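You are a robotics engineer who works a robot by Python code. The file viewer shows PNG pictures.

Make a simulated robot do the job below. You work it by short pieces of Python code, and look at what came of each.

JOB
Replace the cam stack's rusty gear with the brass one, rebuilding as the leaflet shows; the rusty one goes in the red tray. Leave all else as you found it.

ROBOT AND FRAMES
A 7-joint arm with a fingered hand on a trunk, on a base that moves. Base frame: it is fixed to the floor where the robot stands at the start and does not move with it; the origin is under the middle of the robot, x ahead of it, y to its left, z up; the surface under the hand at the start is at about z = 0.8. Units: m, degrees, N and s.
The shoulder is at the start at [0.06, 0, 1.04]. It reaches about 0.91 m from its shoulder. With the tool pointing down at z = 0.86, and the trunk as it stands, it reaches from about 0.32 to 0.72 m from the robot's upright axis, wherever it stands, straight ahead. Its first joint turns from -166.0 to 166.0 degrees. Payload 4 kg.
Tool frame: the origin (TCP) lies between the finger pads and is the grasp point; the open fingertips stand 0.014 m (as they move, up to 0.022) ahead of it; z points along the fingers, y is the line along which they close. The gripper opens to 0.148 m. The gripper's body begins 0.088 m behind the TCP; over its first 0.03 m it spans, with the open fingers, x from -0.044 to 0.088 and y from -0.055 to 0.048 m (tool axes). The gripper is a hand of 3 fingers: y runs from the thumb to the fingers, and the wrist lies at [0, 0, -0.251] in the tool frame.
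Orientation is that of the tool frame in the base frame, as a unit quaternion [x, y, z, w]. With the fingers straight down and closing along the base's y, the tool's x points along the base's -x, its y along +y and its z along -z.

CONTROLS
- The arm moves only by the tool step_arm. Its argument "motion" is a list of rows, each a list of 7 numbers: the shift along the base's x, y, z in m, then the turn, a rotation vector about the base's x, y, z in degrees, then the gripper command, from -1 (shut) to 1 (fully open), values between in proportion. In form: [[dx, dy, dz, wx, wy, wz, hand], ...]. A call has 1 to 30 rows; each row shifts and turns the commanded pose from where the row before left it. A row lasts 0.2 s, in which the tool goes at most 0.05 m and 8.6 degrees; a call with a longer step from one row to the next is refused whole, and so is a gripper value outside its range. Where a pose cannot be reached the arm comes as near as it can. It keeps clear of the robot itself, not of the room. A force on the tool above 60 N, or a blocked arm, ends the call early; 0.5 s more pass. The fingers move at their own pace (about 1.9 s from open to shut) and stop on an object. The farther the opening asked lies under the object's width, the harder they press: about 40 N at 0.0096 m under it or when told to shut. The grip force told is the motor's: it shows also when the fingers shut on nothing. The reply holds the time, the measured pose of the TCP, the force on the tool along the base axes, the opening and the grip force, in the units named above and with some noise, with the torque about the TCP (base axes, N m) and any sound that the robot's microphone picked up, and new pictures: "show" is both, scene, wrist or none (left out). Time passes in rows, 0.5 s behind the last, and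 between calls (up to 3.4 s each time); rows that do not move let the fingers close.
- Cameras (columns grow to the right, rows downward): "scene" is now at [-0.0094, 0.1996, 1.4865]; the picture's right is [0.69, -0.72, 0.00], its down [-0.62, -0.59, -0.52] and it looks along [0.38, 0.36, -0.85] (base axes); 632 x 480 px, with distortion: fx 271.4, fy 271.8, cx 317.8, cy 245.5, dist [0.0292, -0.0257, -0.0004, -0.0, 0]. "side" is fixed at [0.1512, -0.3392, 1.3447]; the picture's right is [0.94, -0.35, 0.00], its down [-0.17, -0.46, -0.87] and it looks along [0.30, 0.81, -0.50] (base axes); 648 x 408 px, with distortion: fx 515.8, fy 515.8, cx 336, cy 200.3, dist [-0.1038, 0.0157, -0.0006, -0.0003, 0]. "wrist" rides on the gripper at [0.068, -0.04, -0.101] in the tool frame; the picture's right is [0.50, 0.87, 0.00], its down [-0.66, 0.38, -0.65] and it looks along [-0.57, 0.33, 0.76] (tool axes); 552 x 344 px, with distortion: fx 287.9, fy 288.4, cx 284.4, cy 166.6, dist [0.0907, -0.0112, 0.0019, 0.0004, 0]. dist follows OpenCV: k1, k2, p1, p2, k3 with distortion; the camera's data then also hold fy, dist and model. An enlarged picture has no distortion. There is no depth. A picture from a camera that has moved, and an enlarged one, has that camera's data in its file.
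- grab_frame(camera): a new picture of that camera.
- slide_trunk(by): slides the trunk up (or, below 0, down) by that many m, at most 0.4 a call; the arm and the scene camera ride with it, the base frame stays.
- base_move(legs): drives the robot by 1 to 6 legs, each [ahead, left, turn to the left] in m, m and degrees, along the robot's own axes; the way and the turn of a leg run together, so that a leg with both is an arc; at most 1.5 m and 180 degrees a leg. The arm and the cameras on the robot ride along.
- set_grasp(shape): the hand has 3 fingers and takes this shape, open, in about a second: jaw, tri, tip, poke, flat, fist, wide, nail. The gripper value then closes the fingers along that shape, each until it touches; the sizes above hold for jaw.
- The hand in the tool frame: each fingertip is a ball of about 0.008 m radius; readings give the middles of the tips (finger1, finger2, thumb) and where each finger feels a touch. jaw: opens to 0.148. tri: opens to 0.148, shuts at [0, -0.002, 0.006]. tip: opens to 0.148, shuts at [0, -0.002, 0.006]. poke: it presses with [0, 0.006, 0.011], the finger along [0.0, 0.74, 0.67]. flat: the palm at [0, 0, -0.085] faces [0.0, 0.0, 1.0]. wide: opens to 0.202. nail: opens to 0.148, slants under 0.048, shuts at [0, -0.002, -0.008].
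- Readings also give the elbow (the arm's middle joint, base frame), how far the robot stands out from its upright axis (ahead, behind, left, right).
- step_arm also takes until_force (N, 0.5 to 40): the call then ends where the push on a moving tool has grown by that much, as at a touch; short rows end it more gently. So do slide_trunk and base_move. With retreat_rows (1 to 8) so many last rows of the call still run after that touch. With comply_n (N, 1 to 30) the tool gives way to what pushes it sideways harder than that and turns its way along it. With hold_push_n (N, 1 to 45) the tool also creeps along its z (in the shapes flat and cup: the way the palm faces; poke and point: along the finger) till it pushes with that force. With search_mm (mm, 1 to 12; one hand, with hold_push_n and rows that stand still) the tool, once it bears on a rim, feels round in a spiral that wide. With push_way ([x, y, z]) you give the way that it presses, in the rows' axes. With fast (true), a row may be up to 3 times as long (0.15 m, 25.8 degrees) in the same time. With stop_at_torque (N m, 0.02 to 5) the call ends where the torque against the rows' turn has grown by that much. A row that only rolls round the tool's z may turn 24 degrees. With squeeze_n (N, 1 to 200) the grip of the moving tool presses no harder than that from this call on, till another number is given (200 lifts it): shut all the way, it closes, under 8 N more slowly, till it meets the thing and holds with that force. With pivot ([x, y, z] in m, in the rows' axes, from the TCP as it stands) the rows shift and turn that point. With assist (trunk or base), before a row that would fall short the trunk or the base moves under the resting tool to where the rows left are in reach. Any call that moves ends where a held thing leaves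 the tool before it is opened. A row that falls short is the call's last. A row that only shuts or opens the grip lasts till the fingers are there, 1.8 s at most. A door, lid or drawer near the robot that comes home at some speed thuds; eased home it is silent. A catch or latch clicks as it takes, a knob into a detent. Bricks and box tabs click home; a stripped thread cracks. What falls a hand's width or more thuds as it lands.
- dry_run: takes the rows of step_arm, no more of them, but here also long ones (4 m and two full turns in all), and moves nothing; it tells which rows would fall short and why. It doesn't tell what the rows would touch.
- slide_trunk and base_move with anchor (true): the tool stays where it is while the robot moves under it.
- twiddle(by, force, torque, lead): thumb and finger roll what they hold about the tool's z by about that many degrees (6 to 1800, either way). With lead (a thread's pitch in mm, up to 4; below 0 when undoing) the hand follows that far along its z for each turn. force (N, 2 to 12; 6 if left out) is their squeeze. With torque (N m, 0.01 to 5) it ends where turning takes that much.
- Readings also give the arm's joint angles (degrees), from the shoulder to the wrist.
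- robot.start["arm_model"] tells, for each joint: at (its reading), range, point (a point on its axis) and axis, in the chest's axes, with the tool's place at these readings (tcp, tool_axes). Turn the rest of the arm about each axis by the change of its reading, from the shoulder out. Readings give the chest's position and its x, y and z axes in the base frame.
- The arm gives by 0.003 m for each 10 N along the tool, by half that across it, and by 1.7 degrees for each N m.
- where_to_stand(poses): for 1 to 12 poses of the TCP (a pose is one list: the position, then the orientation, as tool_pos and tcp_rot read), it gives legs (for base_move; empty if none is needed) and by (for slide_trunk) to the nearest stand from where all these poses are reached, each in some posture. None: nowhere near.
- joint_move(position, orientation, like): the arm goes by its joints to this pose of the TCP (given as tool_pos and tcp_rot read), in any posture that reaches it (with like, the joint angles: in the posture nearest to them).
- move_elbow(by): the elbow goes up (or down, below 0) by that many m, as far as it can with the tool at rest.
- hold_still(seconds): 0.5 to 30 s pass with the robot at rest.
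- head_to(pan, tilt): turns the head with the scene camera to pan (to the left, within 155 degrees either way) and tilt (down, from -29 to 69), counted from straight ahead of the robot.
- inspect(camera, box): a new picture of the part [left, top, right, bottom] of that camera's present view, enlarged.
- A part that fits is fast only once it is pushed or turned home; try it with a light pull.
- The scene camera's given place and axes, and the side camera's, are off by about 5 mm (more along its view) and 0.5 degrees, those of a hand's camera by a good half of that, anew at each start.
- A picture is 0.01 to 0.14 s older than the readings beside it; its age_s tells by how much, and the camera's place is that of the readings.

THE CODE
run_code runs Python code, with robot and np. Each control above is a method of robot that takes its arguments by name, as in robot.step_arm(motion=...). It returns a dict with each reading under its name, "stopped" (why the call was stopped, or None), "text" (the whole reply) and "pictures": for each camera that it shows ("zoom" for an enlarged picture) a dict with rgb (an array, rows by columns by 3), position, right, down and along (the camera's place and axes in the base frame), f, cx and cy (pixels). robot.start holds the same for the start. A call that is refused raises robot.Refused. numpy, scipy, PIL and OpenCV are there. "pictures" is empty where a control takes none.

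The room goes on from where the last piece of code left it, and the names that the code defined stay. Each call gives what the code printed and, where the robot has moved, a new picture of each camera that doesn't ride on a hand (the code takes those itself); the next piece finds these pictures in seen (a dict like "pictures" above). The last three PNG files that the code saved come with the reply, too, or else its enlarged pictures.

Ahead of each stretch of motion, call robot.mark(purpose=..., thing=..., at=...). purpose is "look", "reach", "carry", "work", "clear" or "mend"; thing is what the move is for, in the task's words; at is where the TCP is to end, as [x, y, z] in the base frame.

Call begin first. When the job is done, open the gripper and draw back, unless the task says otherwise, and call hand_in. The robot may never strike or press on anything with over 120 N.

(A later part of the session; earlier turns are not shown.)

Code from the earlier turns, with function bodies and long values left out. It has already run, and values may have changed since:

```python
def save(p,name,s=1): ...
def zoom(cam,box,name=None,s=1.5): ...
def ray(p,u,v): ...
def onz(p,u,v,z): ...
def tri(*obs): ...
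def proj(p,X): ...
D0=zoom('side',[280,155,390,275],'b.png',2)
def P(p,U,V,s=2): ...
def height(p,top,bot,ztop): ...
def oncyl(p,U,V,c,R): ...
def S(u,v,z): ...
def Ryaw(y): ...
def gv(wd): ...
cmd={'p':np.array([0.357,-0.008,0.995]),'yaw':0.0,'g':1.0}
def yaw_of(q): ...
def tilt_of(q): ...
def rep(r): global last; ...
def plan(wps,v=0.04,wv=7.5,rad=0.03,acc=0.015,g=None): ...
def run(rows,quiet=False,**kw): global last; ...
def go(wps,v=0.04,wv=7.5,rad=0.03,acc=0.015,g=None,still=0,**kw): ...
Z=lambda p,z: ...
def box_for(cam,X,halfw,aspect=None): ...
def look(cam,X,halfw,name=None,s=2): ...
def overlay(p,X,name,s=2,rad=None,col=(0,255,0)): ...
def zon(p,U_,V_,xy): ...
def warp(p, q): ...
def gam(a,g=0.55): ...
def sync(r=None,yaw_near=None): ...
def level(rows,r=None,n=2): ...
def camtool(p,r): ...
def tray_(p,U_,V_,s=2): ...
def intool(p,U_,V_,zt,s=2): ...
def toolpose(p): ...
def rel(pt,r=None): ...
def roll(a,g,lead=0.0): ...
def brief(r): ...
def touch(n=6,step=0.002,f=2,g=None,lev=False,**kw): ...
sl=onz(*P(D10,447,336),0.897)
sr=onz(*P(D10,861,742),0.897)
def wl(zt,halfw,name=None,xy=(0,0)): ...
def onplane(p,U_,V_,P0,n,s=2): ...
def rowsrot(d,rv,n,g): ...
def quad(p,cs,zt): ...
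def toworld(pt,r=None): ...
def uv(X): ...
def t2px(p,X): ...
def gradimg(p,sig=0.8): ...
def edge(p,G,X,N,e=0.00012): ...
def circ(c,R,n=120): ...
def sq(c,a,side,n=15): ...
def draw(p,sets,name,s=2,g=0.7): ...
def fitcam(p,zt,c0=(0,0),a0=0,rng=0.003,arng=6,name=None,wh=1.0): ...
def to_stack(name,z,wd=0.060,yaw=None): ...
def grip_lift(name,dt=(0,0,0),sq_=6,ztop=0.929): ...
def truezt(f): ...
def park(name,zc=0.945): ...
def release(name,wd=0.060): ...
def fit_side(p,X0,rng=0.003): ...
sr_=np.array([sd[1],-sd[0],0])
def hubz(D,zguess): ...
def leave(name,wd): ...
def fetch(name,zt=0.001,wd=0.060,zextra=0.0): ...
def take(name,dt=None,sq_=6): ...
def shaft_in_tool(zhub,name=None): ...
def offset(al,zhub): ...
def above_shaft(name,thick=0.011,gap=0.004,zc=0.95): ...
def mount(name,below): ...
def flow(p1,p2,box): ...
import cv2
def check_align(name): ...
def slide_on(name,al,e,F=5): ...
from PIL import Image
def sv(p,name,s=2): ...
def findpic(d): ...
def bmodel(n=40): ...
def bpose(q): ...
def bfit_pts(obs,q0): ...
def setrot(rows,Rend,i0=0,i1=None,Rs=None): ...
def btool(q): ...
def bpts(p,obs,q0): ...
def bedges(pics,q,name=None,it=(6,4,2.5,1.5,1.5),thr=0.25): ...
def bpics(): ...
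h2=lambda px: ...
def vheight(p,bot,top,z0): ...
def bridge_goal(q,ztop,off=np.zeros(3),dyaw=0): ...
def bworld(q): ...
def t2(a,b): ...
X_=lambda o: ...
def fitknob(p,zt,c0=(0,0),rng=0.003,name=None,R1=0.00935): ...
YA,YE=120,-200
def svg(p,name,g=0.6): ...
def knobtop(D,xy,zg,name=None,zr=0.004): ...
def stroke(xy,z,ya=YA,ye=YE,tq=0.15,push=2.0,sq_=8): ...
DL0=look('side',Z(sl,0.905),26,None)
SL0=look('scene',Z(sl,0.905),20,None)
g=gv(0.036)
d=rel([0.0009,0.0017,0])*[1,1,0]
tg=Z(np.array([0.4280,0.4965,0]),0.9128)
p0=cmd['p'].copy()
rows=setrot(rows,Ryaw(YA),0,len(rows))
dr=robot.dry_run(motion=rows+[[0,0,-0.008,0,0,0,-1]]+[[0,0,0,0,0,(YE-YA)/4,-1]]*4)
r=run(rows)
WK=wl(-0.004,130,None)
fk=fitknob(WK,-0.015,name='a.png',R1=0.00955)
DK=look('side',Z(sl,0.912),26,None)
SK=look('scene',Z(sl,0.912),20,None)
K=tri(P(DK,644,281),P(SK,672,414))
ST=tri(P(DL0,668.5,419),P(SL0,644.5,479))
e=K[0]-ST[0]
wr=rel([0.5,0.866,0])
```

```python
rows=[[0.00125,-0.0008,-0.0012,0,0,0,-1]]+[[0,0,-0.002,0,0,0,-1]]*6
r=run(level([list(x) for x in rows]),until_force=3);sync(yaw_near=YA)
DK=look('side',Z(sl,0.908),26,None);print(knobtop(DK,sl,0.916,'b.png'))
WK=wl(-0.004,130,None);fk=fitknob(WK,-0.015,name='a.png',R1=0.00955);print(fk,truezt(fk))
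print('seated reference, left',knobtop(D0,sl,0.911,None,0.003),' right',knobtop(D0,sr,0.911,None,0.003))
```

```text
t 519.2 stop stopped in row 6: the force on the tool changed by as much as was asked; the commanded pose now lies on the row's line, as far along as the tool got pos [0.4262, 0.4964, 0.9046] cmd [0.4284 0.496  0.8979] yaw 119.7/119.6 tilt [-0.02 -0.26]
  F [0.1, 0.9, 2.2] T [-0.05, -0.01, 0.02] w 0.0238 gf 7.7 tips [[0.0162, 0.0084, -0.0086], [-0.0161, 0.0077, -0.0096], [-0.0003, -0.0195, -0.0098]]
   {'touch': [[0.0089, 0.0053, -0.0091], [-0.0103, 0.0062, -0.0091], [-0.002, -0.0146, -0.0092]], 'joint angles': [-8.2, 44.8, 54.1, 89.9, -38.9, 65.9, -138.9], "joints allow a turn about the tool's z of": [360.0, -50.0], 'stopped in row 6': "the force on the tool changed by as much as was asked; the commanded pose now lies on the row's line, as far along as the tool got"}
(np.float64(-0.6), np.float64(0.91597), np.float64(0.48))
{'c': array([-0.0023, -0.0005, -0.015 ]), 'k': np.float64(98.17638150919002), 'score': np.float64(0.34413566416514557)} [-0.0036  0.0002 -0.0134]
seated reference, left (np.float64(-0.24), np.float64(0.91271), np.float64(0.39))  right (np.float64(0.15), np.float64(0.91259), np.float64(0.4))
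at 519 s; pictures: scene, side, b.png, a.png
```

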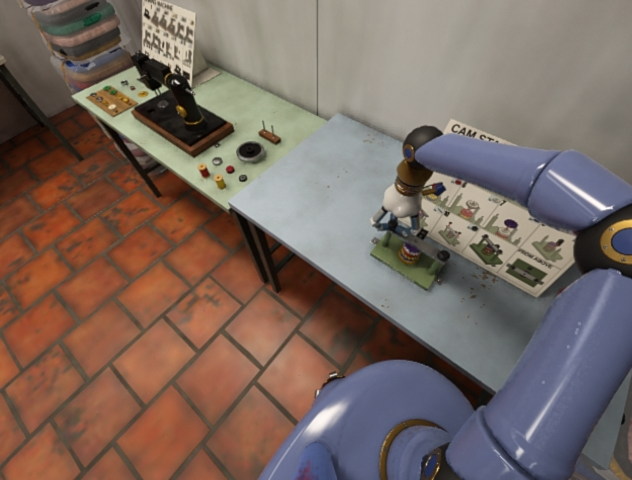

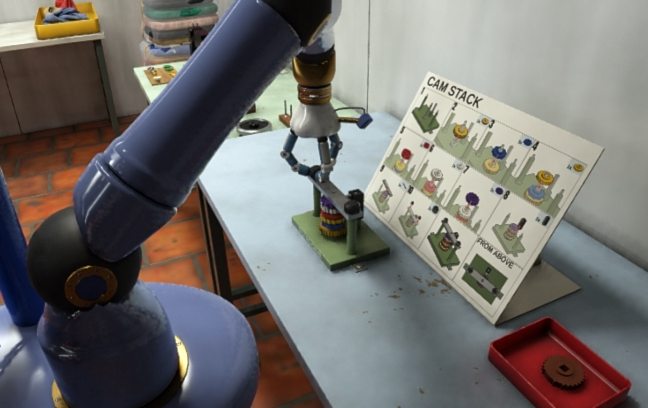

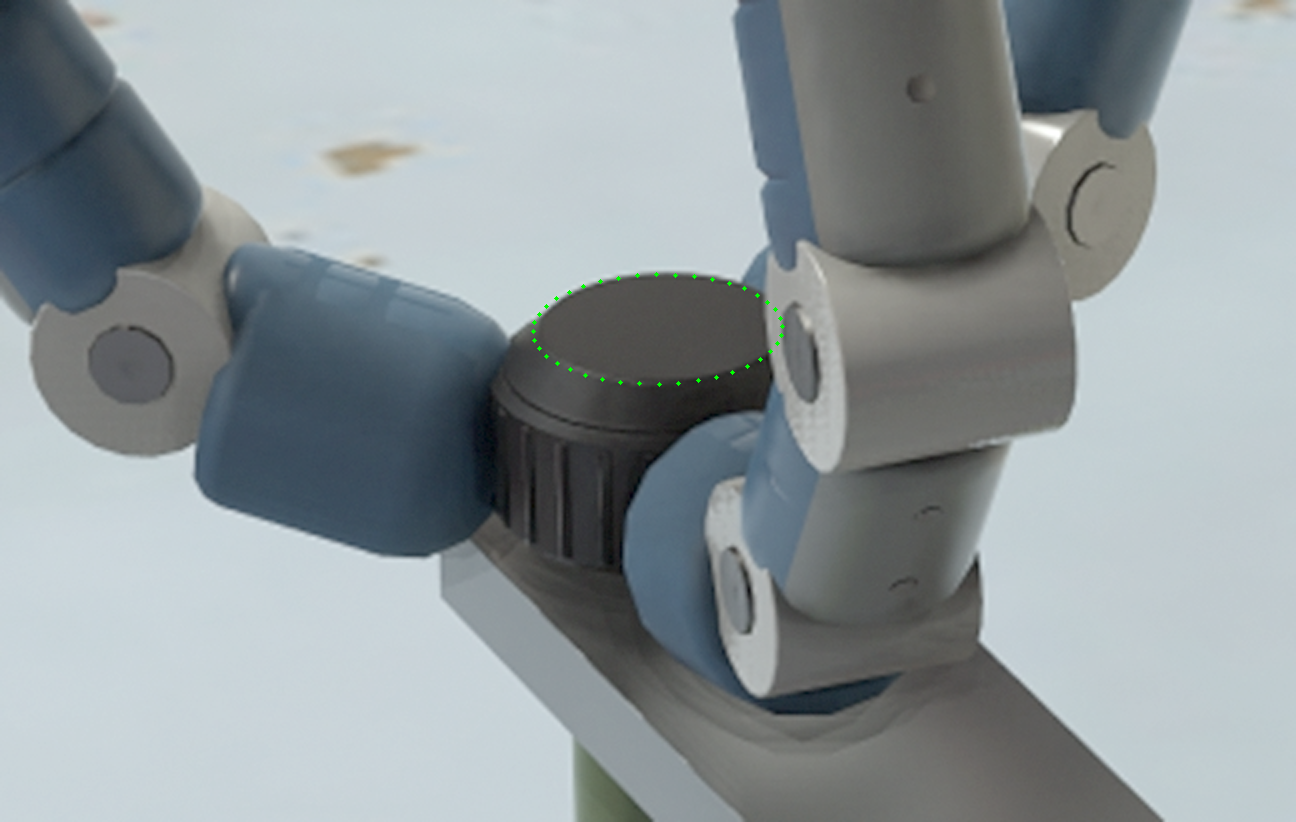

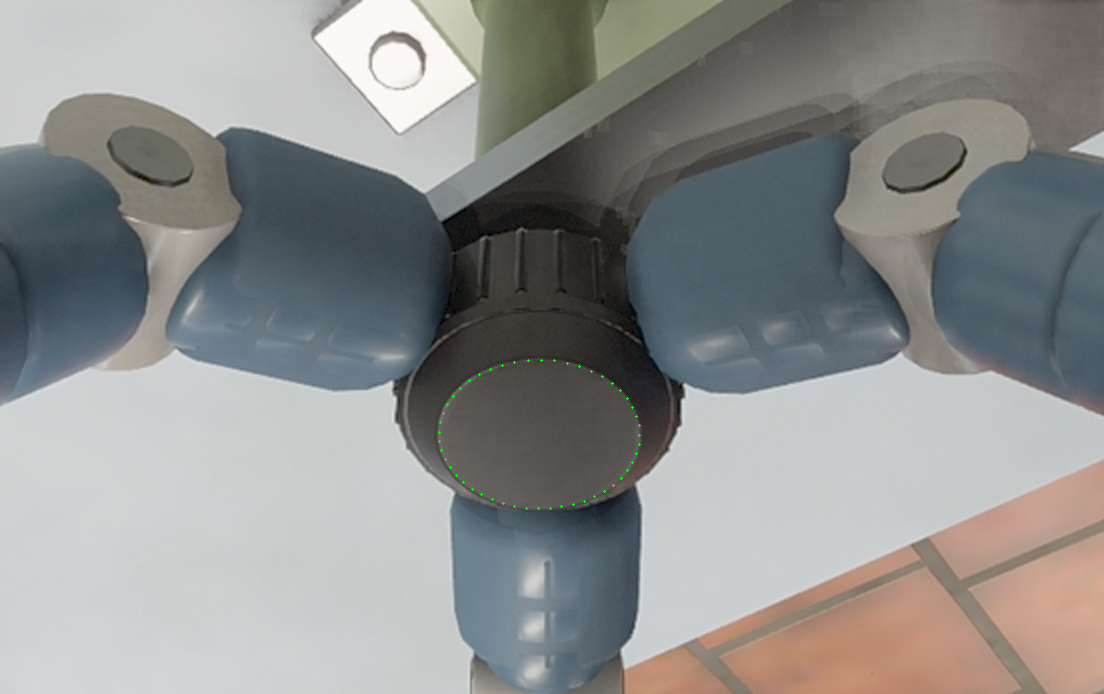

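```python
robot.mark(purpose='work',thing='left knob',at=[0.427,0.4965,0.903])
r=run(roll(YE-cmd['yaw'],-1),quiet=True,hold_push_n=2.5,stop_at_torque=0.15,squeeze_n=8);brief(r)
DK=look('side',Z(sl,0.908),26,None);h=knobtop(DK,sl,0.915,'b.png');print(h,r.get('touch'))
def stroke2(d,ya=YA,ye=YE,tq=0.15,sq_=8):
    sync(yaw_near=cmd['yaw']);g=gv(0.033);d=np.array(d,float)
    back=roll(ya-cmd['yaw'],g)
    for i in range(2): back[i][0:3]=[*map(float,d/2)]
    r=run([[0,0,0,0,0,0,g]]+back+[[0,0,0,0,0,0,-1]],quiet=True,squeeze_n=sq_);brief(r);assert not r['stopped']
    fk=fitknob(wl(-0.010,110,None),-0.0145,R1=0.0095);print('   knob in hand',fk['c'],truezt(fk),r['fingertips'])
    sync(yaw_near=ya)
    r=run(roll(ye-cmd['yaw'],-1,lead=0.001),quiet=True,stop_at_torque=tq);brief(r)
    if r['stopped']: sync(yaw_near=(ya+ye)/2)
    return r
if not r['stopped'] and h[1]<0.9156:
    r=stroke2([0.0005,0,0.0012])
    DK=look('side',Z(sl,0.908),26,None);h=knobtop(DK,sl,0.914,'b.png');print(h,r.get('touch'))
```

```text
522.6 None [0.4296, 0.4957, 0.9023] yaw 160.2 F [1.1, 2.4, 2.6] T [-0.01, -0.01, 0.02] w 0.0241 gf 8.3 [-55.7, 34.3, -17.8, 90.2, 11.9, 57.4, 144.1] [0.1909, 0.3219, 1.2959] []
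(np.float64(-0.2), np.float64(0.91546), np.float64(0.47)) [[0.0103, 0.0061, -0.0093], [-0.0112, 0.005, -0.0099], [-0.001, -0.0153, -0.0092]]
528.1 None [0.4281, 0.4946, 0.9014] yaw 119.7 F [-0.9, -0.3, -1.1] T [-0.04, -0.01, -0.01] w 0.0227 gf 6.2 [-9.1, 44.2, 52.1, 89.8, -37.2, 65.1, -140.2] [0.3056, 0.217, 1.2616] []
   knob in hand [ 0.0026  0.0003 -0.0145] [ 0.0049 -0.001  -0.0175] [[0.0154, 0.0081, -0.0076], [-0.0174, 0.0105, -0.008], [-0.0002, -0.0206, -0.008]]
531.5 None [0.4281, 0.4955, 0.9007] yaw 160.0 F [2.6, 1.5, -0.2] T [-0.03, 0.05, 0.01] w 0.0221 gf 7.7 [-57.1, 34.6, -19.7, 90.2, 13.0, 57.3, 143.7] [0.1891, 0.3265, 1.2959] []
(np.float64(-0.25), np.float64(0.91458), np.float64(0.48)) [[0.009, 0.0069, -0.0092], [-0.0108, 0.0061, -0.0079], [-0.0018, -0.0148, -0.0081]]
at 531 s; pictures: scene, side, b.png
```

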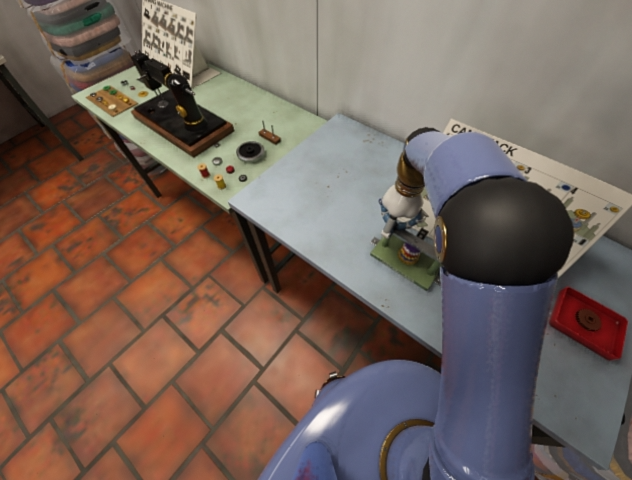

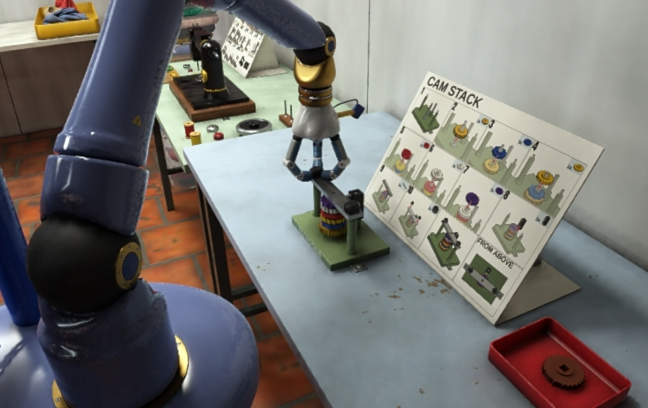

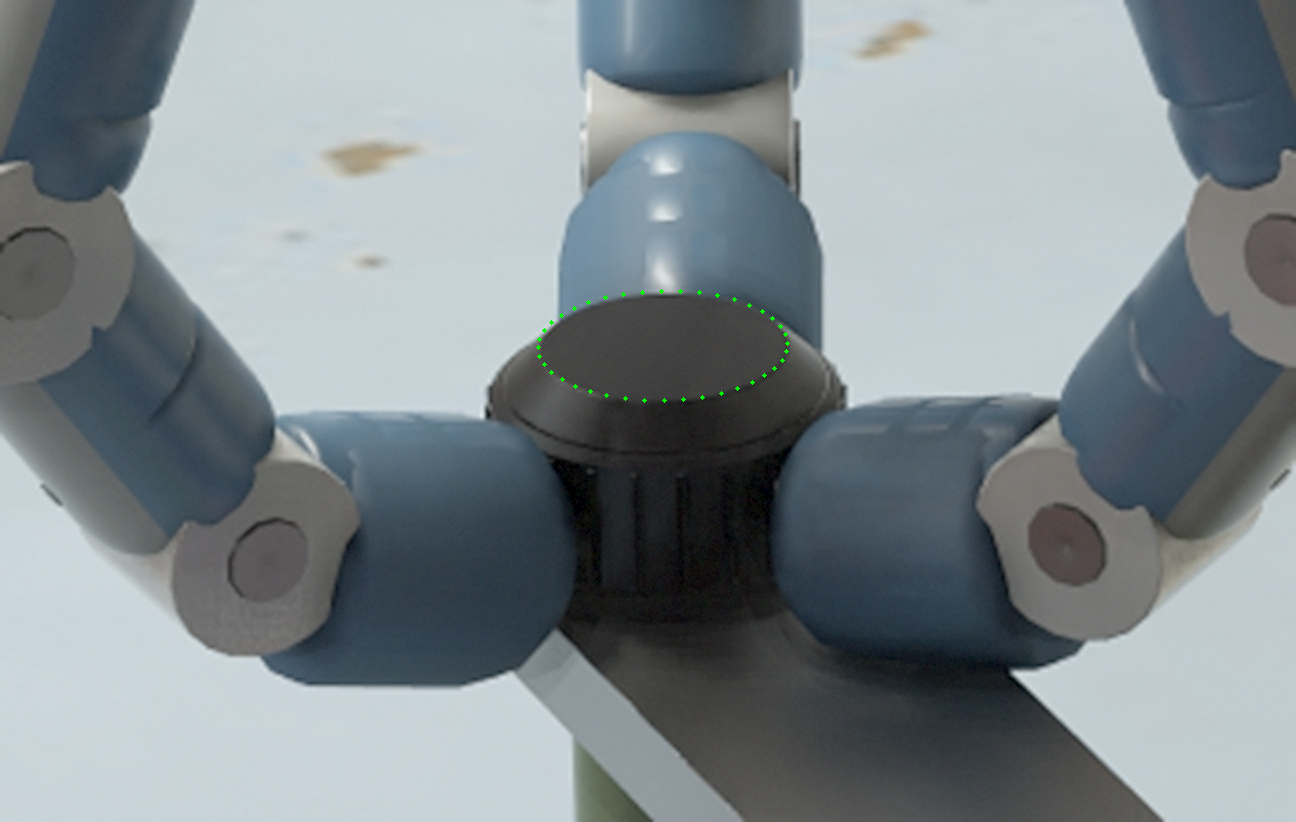

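```python
for k,d in enumerate(([0.0006,0.0004,0.0020],[0,0,0.0008])):
    r=stroke2(d)
    DK=look('side',Z(sl,0.908),26,None);h=knobtop(DK,sl,0.913,'b.png');print(h,r.get('touch'))
    if r['stopped']: break
```

```text
537.0 None [0.428, 0.497, 0.9015] yaw 119.9 F [-0.6, -0.6, 0.2] T [0.03, -0.01, 0.02] w 0.0236 gf 5.9 [-9.1, 44.3, 52.3, 89.8, -37.7, 65.2, -139.9] [0.306, 0.2155, 1.2628] []
   knob in hand [-0.0032 -0.0001 -0.0145] [-0.0032 -0.0001 -0.0146] [[0.0151, 0.0079, -0.009], [-0.0167, 0.0094, -0.0091], [-0.0006, -0.0205, -0.0091]]
540.6 None [0.4299, 0.4956, 0.9008] yaw 160.2 F [2.0, 2.2, 0.7] T [-0.01, 0.01, 0.02] w 0.022 gf 6.5 [-56.9, 34.9, -19.5, 89.6, 12.8, 58.1, 143.7] [0.1903, 0.3273, 1.2988] []
(np.float64(-0.17), np.float64(0.91372), np.float64(0.48)) [[0.0091, 0.0075, -0.0082], [-0.0118, 0.0063, -0.0079], [-0.0024, -0.0154, -0.0088]]
546.1 None [0.4285, 0.4943, 0.9012] yaw 120.2 F [0.5, -0.5, 0.3] T [0.0, -0.04, -0.03] w 0.023 gf 5.5 [-9.1, 44.4, 52.4, 89.7, -37.7, 65.4, -140.0] [0.3037, 0.2183, 1.2622] []
   knob in hand [-0.0029 -0.0002 -0.0145] [-0.0031 -0.0001 -0.0143] [[0.0146, 0.0079, -0.0092], [-0.0166, 0.01, -0.0084], [-0.0001, -0.02, -0.0074]]
549.7 None [0.4298, 0.496, 0.8999] yaw 159.7 F [2.2, 0.5, 0.2] T [0.03, 0.04, 0.0] w 0.0221 gf 6.1 [-57.0, 34.8, -19.6, 89.9, 12.7, 57.5, 144.2] [0.1909, 0.325, 1.2934] []
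(np.float64(-0.2), np.float64(0.91284), np.float64(0.47)) [[0.0088, 0.0054, -0.009], [-0.012, 0.0065, -0.0086], [-0.0021, -0.0143, -0.007]]
at 550 s; pictures: scene, side, b.png
```

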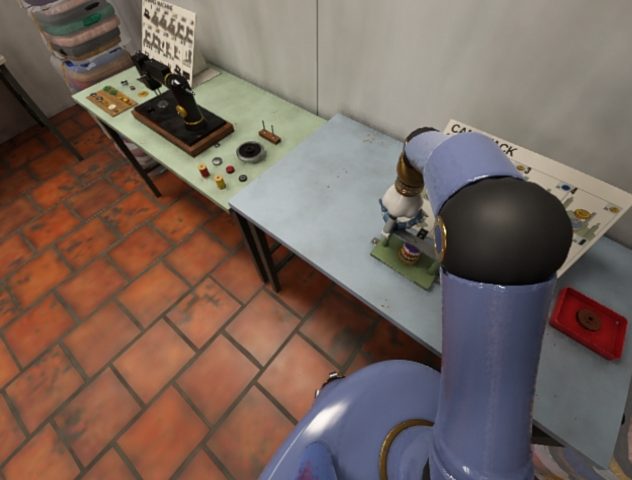

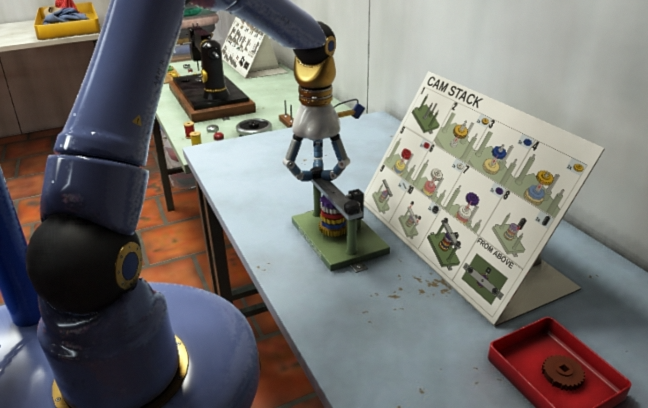

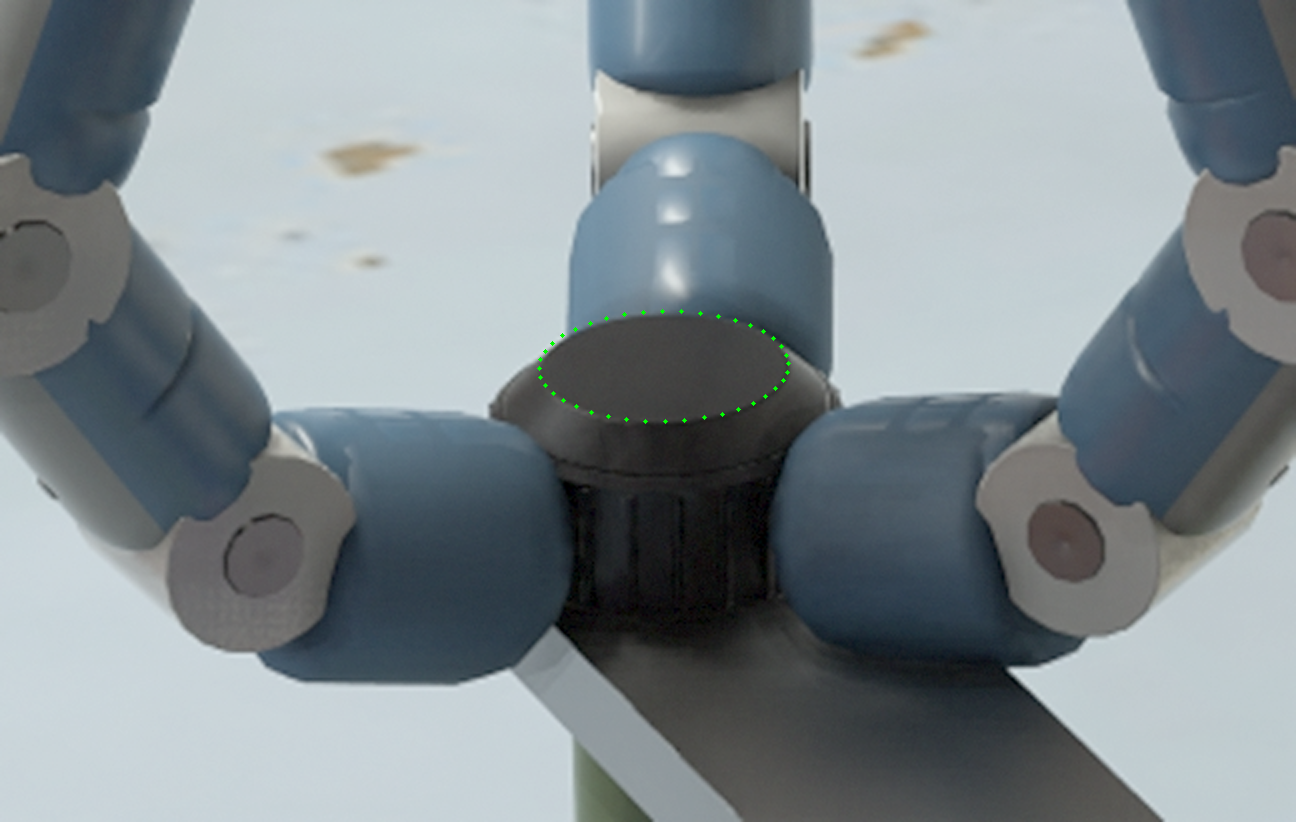

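```python
sync(yaw_near=YE);g=gv(0.033);d=np.array([0.0002,0.001,0.0018])
back=roll(YA-cmd['yaw'],g)
for i in range(2): back[i][0:3]=[*map(float,d/2)]
r=run([[0,0,0,0,0,0,g]]+back+[[0,0,0,0,0,0,-1]]*2,squeeze_n=12);sync(yaw_near=YA)
r=run(roll(-280,-1,lead=0.0006),stop_at_torque=0.13);sync(yaw_near=-40)
DK0=look('side',Z(sl,0.906),20,None);svg(DK0,'a.png');print(knobtop(DK0,sl,0.912),cmd)
if r['stopped']:
    n=int(min(7,(cmd['yaw']+204)//6))
    r=run([[0,0,0,0,0,-6,-1]]*n,stop_at_torque=0.2);sync(yaw_near=-100)
DK1=look('side',Z(sl,0.906),20,None);svg(DK1,'b.png');print(knobtop(DK1,sl,0.912))
```

```text
t 555.3 stop None pos [0.4292, 0.4973, 0.9016] cmd [0.43   0.497  0.9017] yaw 120.4/120.0 tilt [-0.01 -0.26]
  F [-0.8, -0.6, -0.4] T [0.03, 0.0, -0.04] w 0.0229 gf 8.1 tips [[0.0156, 0.0095, -0.0087], [-0.0164, 0.0089, -0.0077], [0.0005, -0.0193, -0.0089]]
   {'mean force': [-0.93, -0.49, 0.1], 'touch': [[0.0102, 0.0068, -0.0098], [-0.011, 0.0062, -0.0082], [-0.0001, -0.0141, -0.0094]], 'joint angles': [-9.1, 44.5, 52.7, 89.5, -37.9, 65.4, -140.2], "joints allow a turn about the tool's z of": [360.0, -40.0]}
t 558.7 stop stopped in row 14: the torque grew by the amount asked; the commanded pose is now the measured one pos [0.4301, 0.4957, 0.902] cmd [0.4292 0.4973 0.9011] yaw -152.2/-159.6 tilt [ 0.14 -0.08]
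  F [2.5, -2.1, 0.1] T [-0.03, 0.02, 0.18] w 0.0221 gf 12.2 tips [[0.0134, 0.0092, -0.0096], [-0.0143, 0.0127, -0.0085], [0.0, -0.0205, -0.0088]]
   {'touch': [[0.0097, 0.0046, -0.0086], [-0.0113, 0.0058, -0.0036], [0.001, -0.0155, -0.0067]], 'joint angles': [-49.2, 33.5, -8.4, 89.8, 5.3, 57.0, 101.4], "joints allow a turn about the tool's z of": [110.0, -320.0], 'stopped in row 14': 'the torque grew by the amount asked; the commanded pose is now the measured one'}
(np.float64(-0.08), np.float64(0.91222), np.float64(0.33)) {'p': array([0.4301, 0.4957, 0.902 ]), 'yaw': np.float64(-152.23306257574242), 'g': -1}
t 560.6 stop None pos [0.4275, 0.4963, 0.9017] cmd [0.4301 0.4957 0.902 ] yaw 165.9/-194.2 tilt [-0.01 -0.11]
  F [-2.0, -0.9, 1.0] T [0.04, -0.02, 0.23] w 0.0224 gf 12.1 tips [[0.0158, 0.0101, -0.0086], [-0.0147, 0.01, -0.0088], [0.0, -0.0205, -0.0088]]
   {'touch': [[0.0111, 0.0049, -0.0057], [-0.0112, 0.005, -0.0059], [0.0015, -0.014, -0.0059]], 'joint angles': [-55.9, 34.3, -17.8, 89.9, 11.6, 57.8, 138.9], "joints allow a turn about the tool's z of": [60.0, -360.0]}
(np.float64(-0.05), np.float64(0.91209), np.float64(0.48))
at 561 s; pictures: scene, side, a.png, b.png
```

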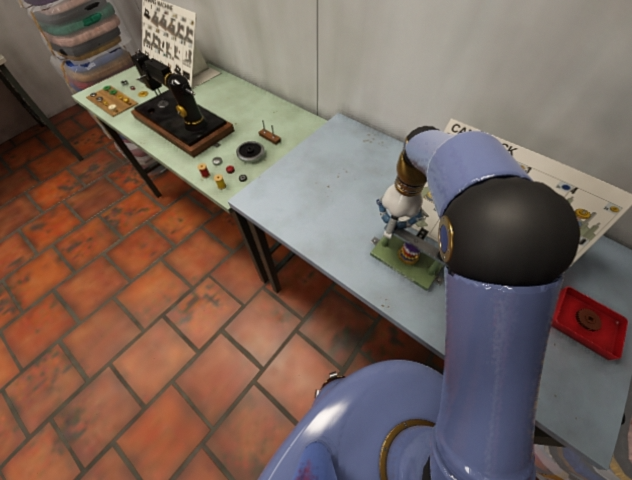

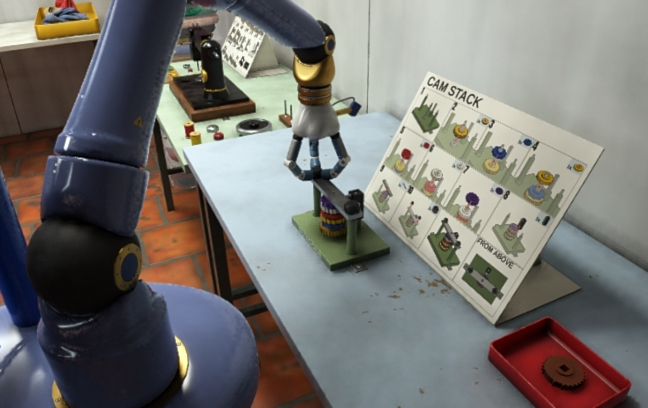

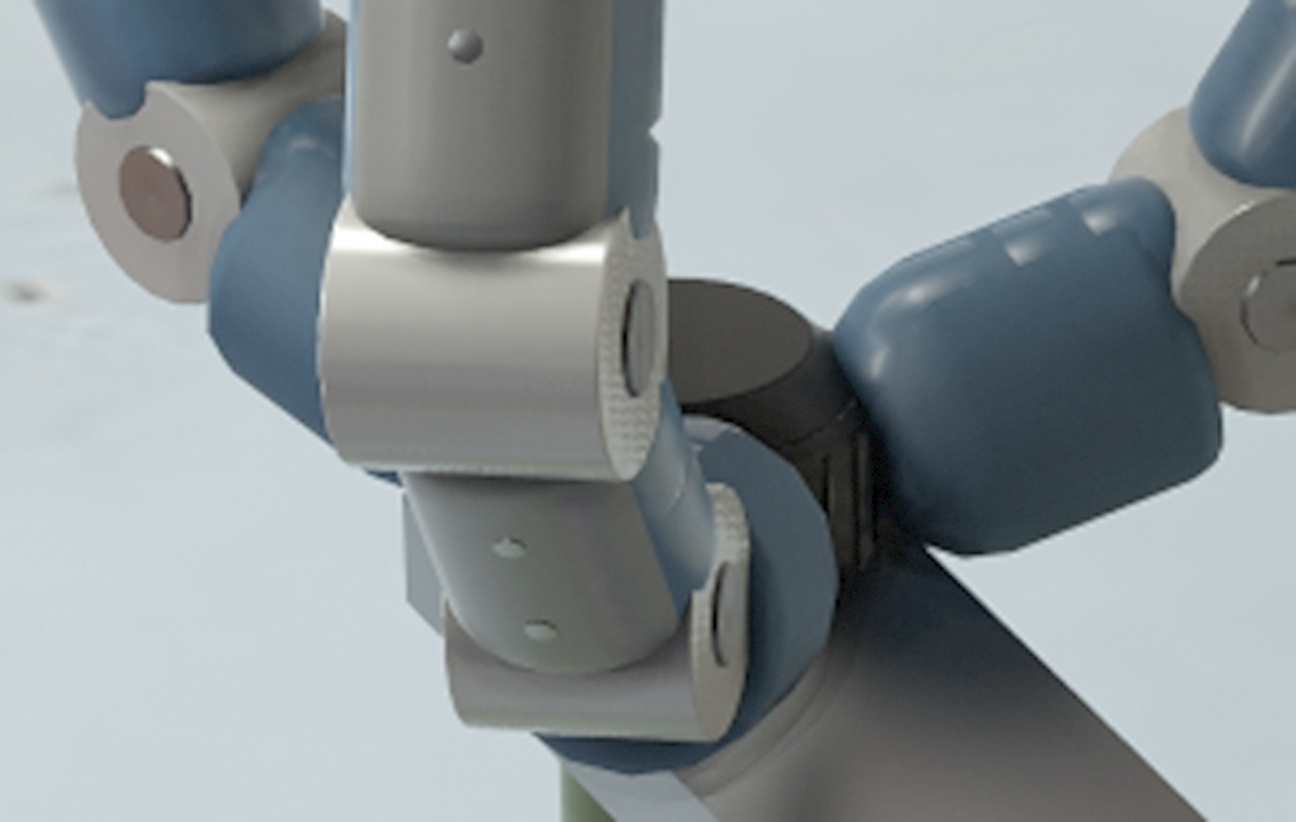

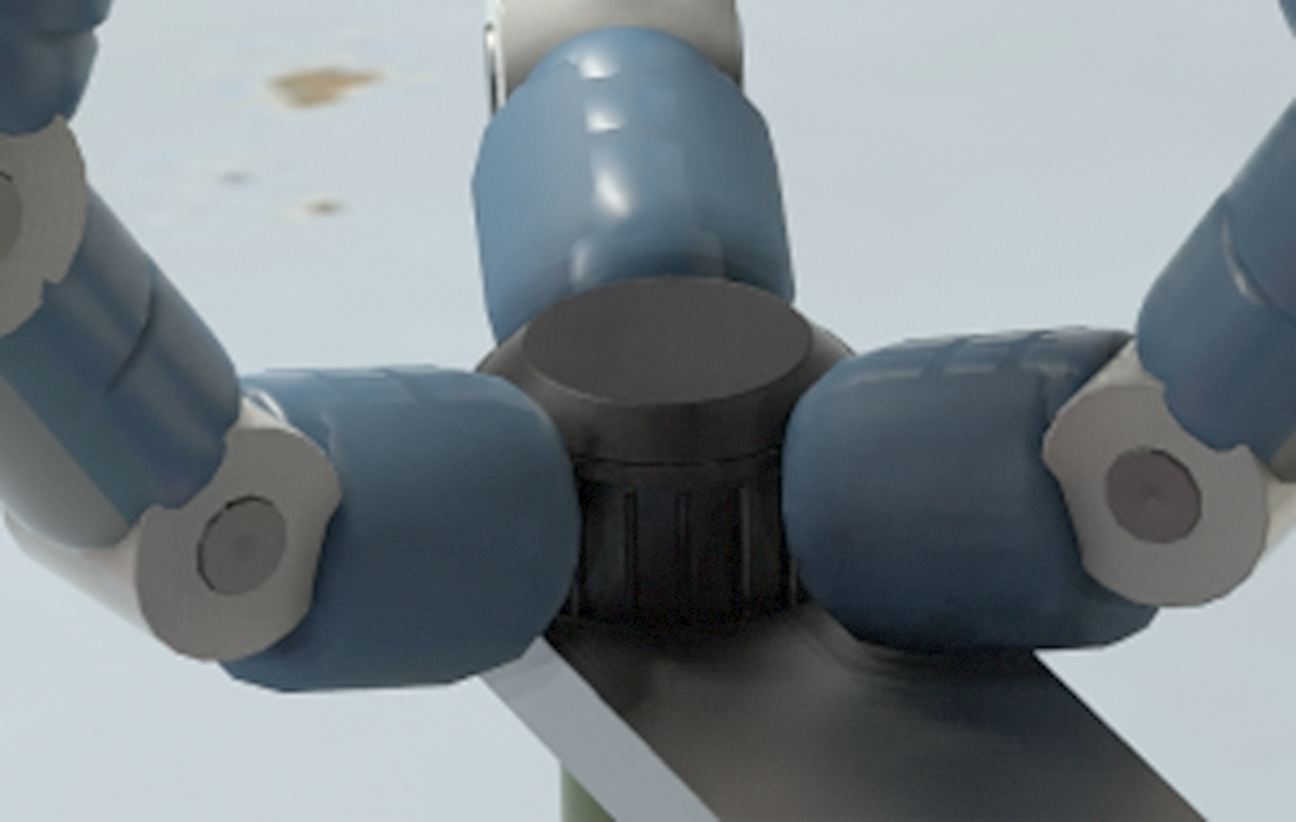

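```python
sync(yaw_near=-194);p0=cmd['p'].copy();tg=S(-0.08,0.11,1.02)
robot.mark(purpose='clear',thing='left knob',at=[*map(float,tg)])
g=gv(0.040)
rows=[[0,0,0,0,0,0,g]]+plan([(Z(p0,0.955),None,g),(tg,None,1.0)],v=0.03,rad=0.03,acc=0.008)[:]
for row in rows[:4]: row[6]=g
r=run(rows+[[0,0,0,0,0,0,1.0]])
DF=look('side',S(0,0,0.865),58,'a.png');SF=look('scene',S(0,0,0.865),45,'b.png')
print('knobs',knobtop(look('side',Z(sr,0.908),26,None),sr,0.912),knobtop(look('side',Z(sl,0.908),26,None),sl,0.912))
print(knobtop(DF,sr,0.912),knobtop(DF,sl,0.912))
sv(D0,'c.png')
```

```text
t 564.3 stop None pos [0.3461, 0.526, 1.0206] cmd [0.3449 0.526  1.02  ] yaw 165.7/-194.1 tilt [ 0.11 -0.01]
  F [0.0, 0.2, -0.4] T [0.01, 0.01, 0.01] w 0.119 gf 0.0 tips [[0.0619, 0.0354, 0.0063], [-0.0622, 0.0352, 0.0059], [0.0, -0.0722, 0.0066]]
   {'joint angles': [-66.2, 21.8, -17.9, 87.4, 6.8, 71.8, 151.7], "joints allow a turn about the tool's z of": [20.0, -360.0]}
knobs (np.float64(-0.24), np.float64(0.91229), np.float64(0.48)) (np.float64(-0.55), np.float64(0.912), np.float64(0.47))
(np.float64(-0.28), np.float64(0.9125), np.float64(0.44)) (np.float64(-1.28), np.float64(0.91197), np.float64(0.24))
at 565 s; pictures: scene, side, a.png, b.png, c.png
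```

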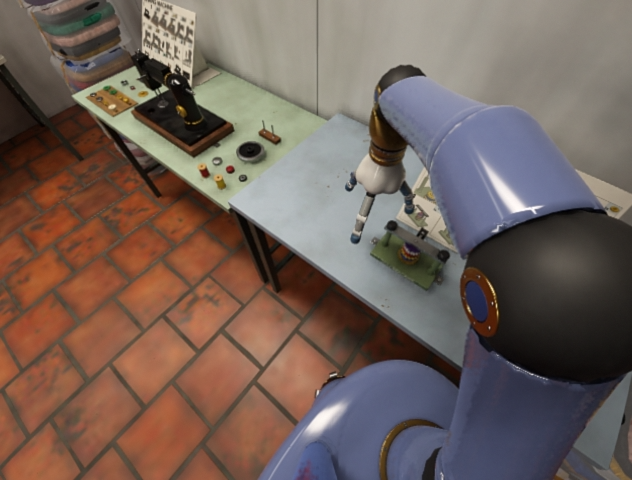

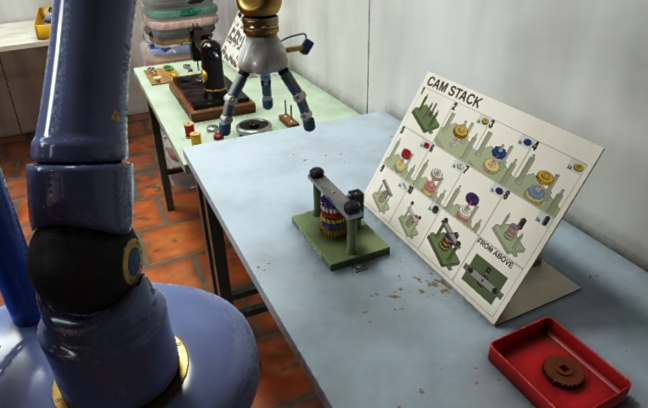

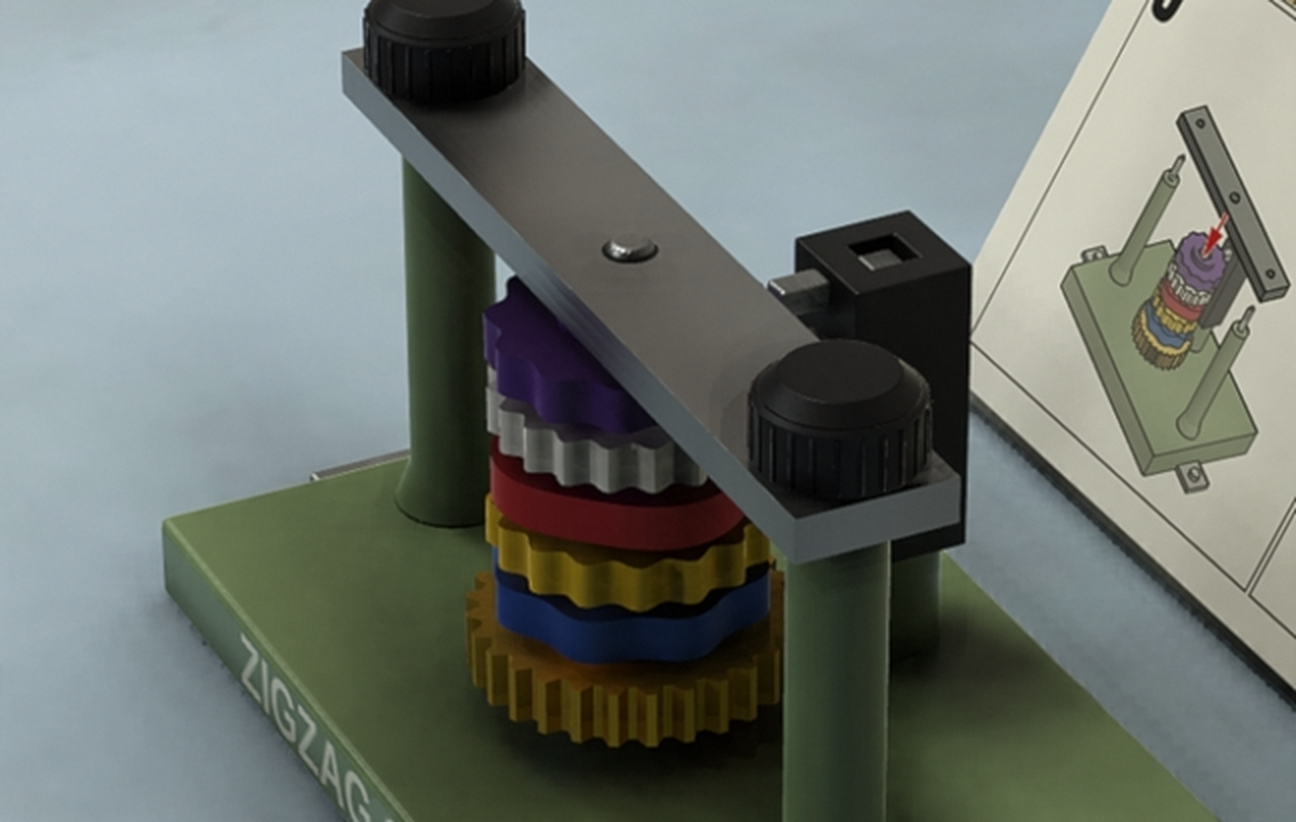

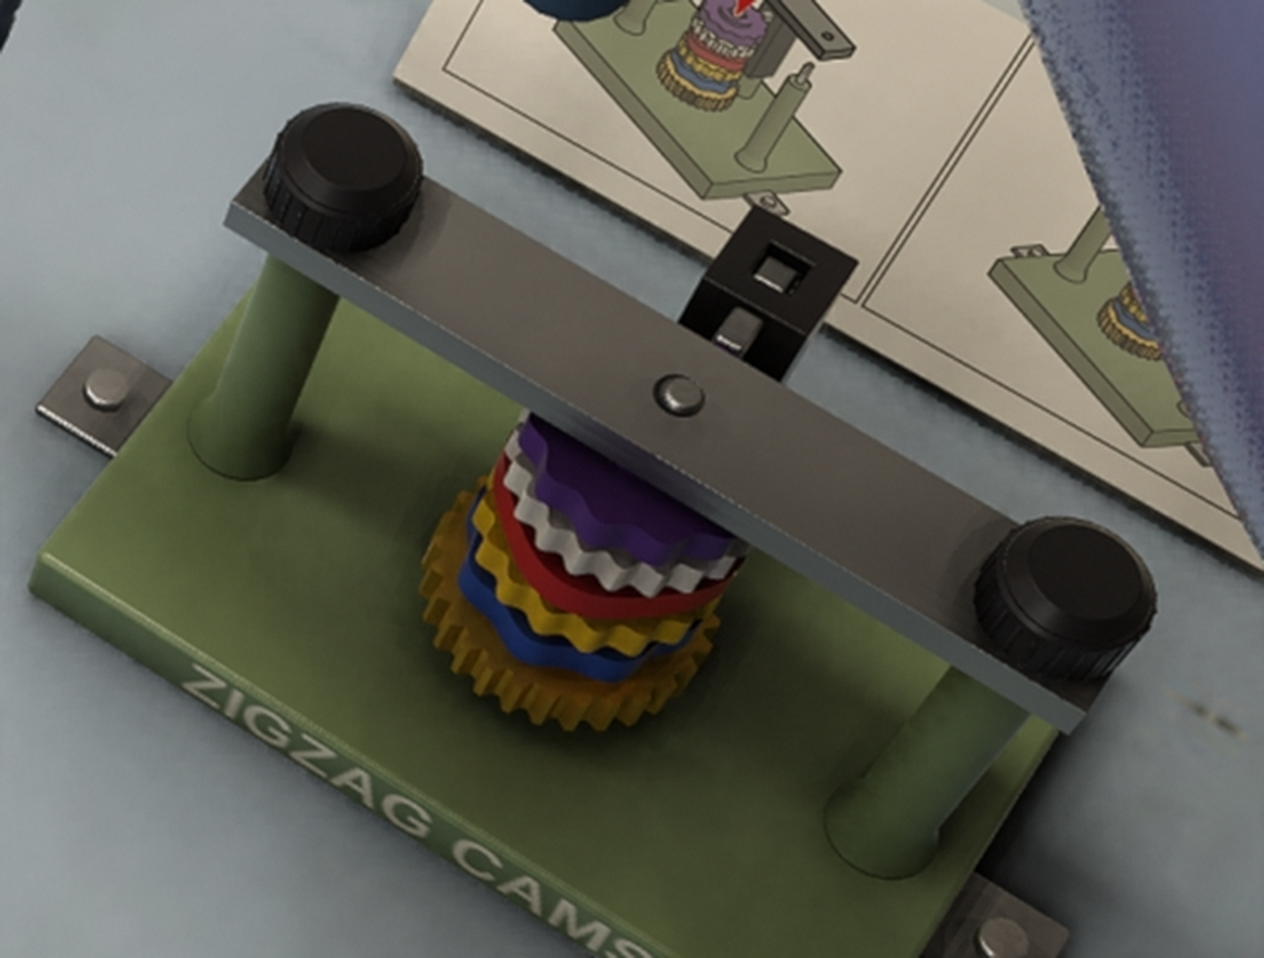

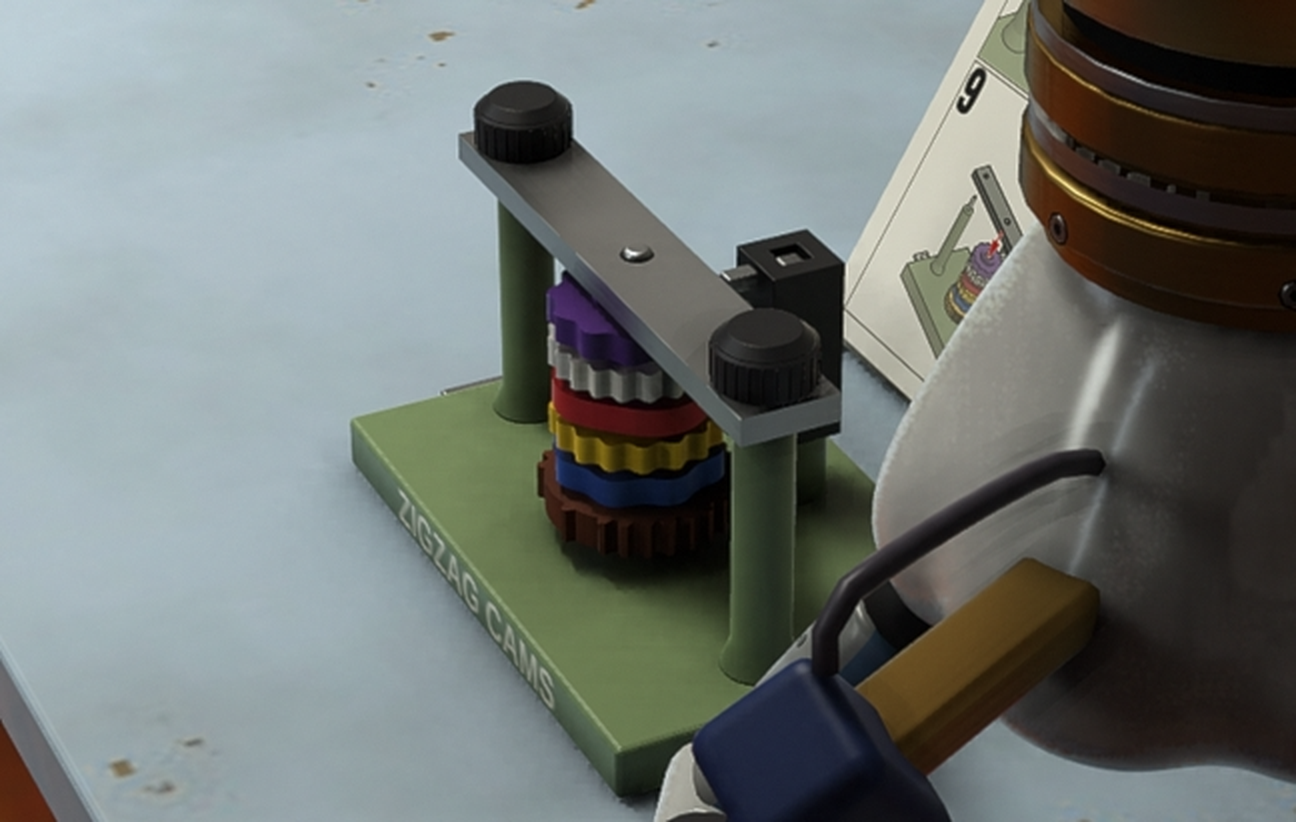

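```python
zoom('side',[350,60,630,330],'a.png',2)
zoom('side',[475,305,645,408],'b.png',2)
a=robot.start['pictures']['side']['rgb'];b=robot.grab_frame(camera='side')['pictures']['side']['rgb']
Image.fromarray(np.vstack([a,b])).resize((972,1224),Image.LANCZOS).save('c.png')
```

```text
at 565 s; pictures: a.png, b.png, c.png
```

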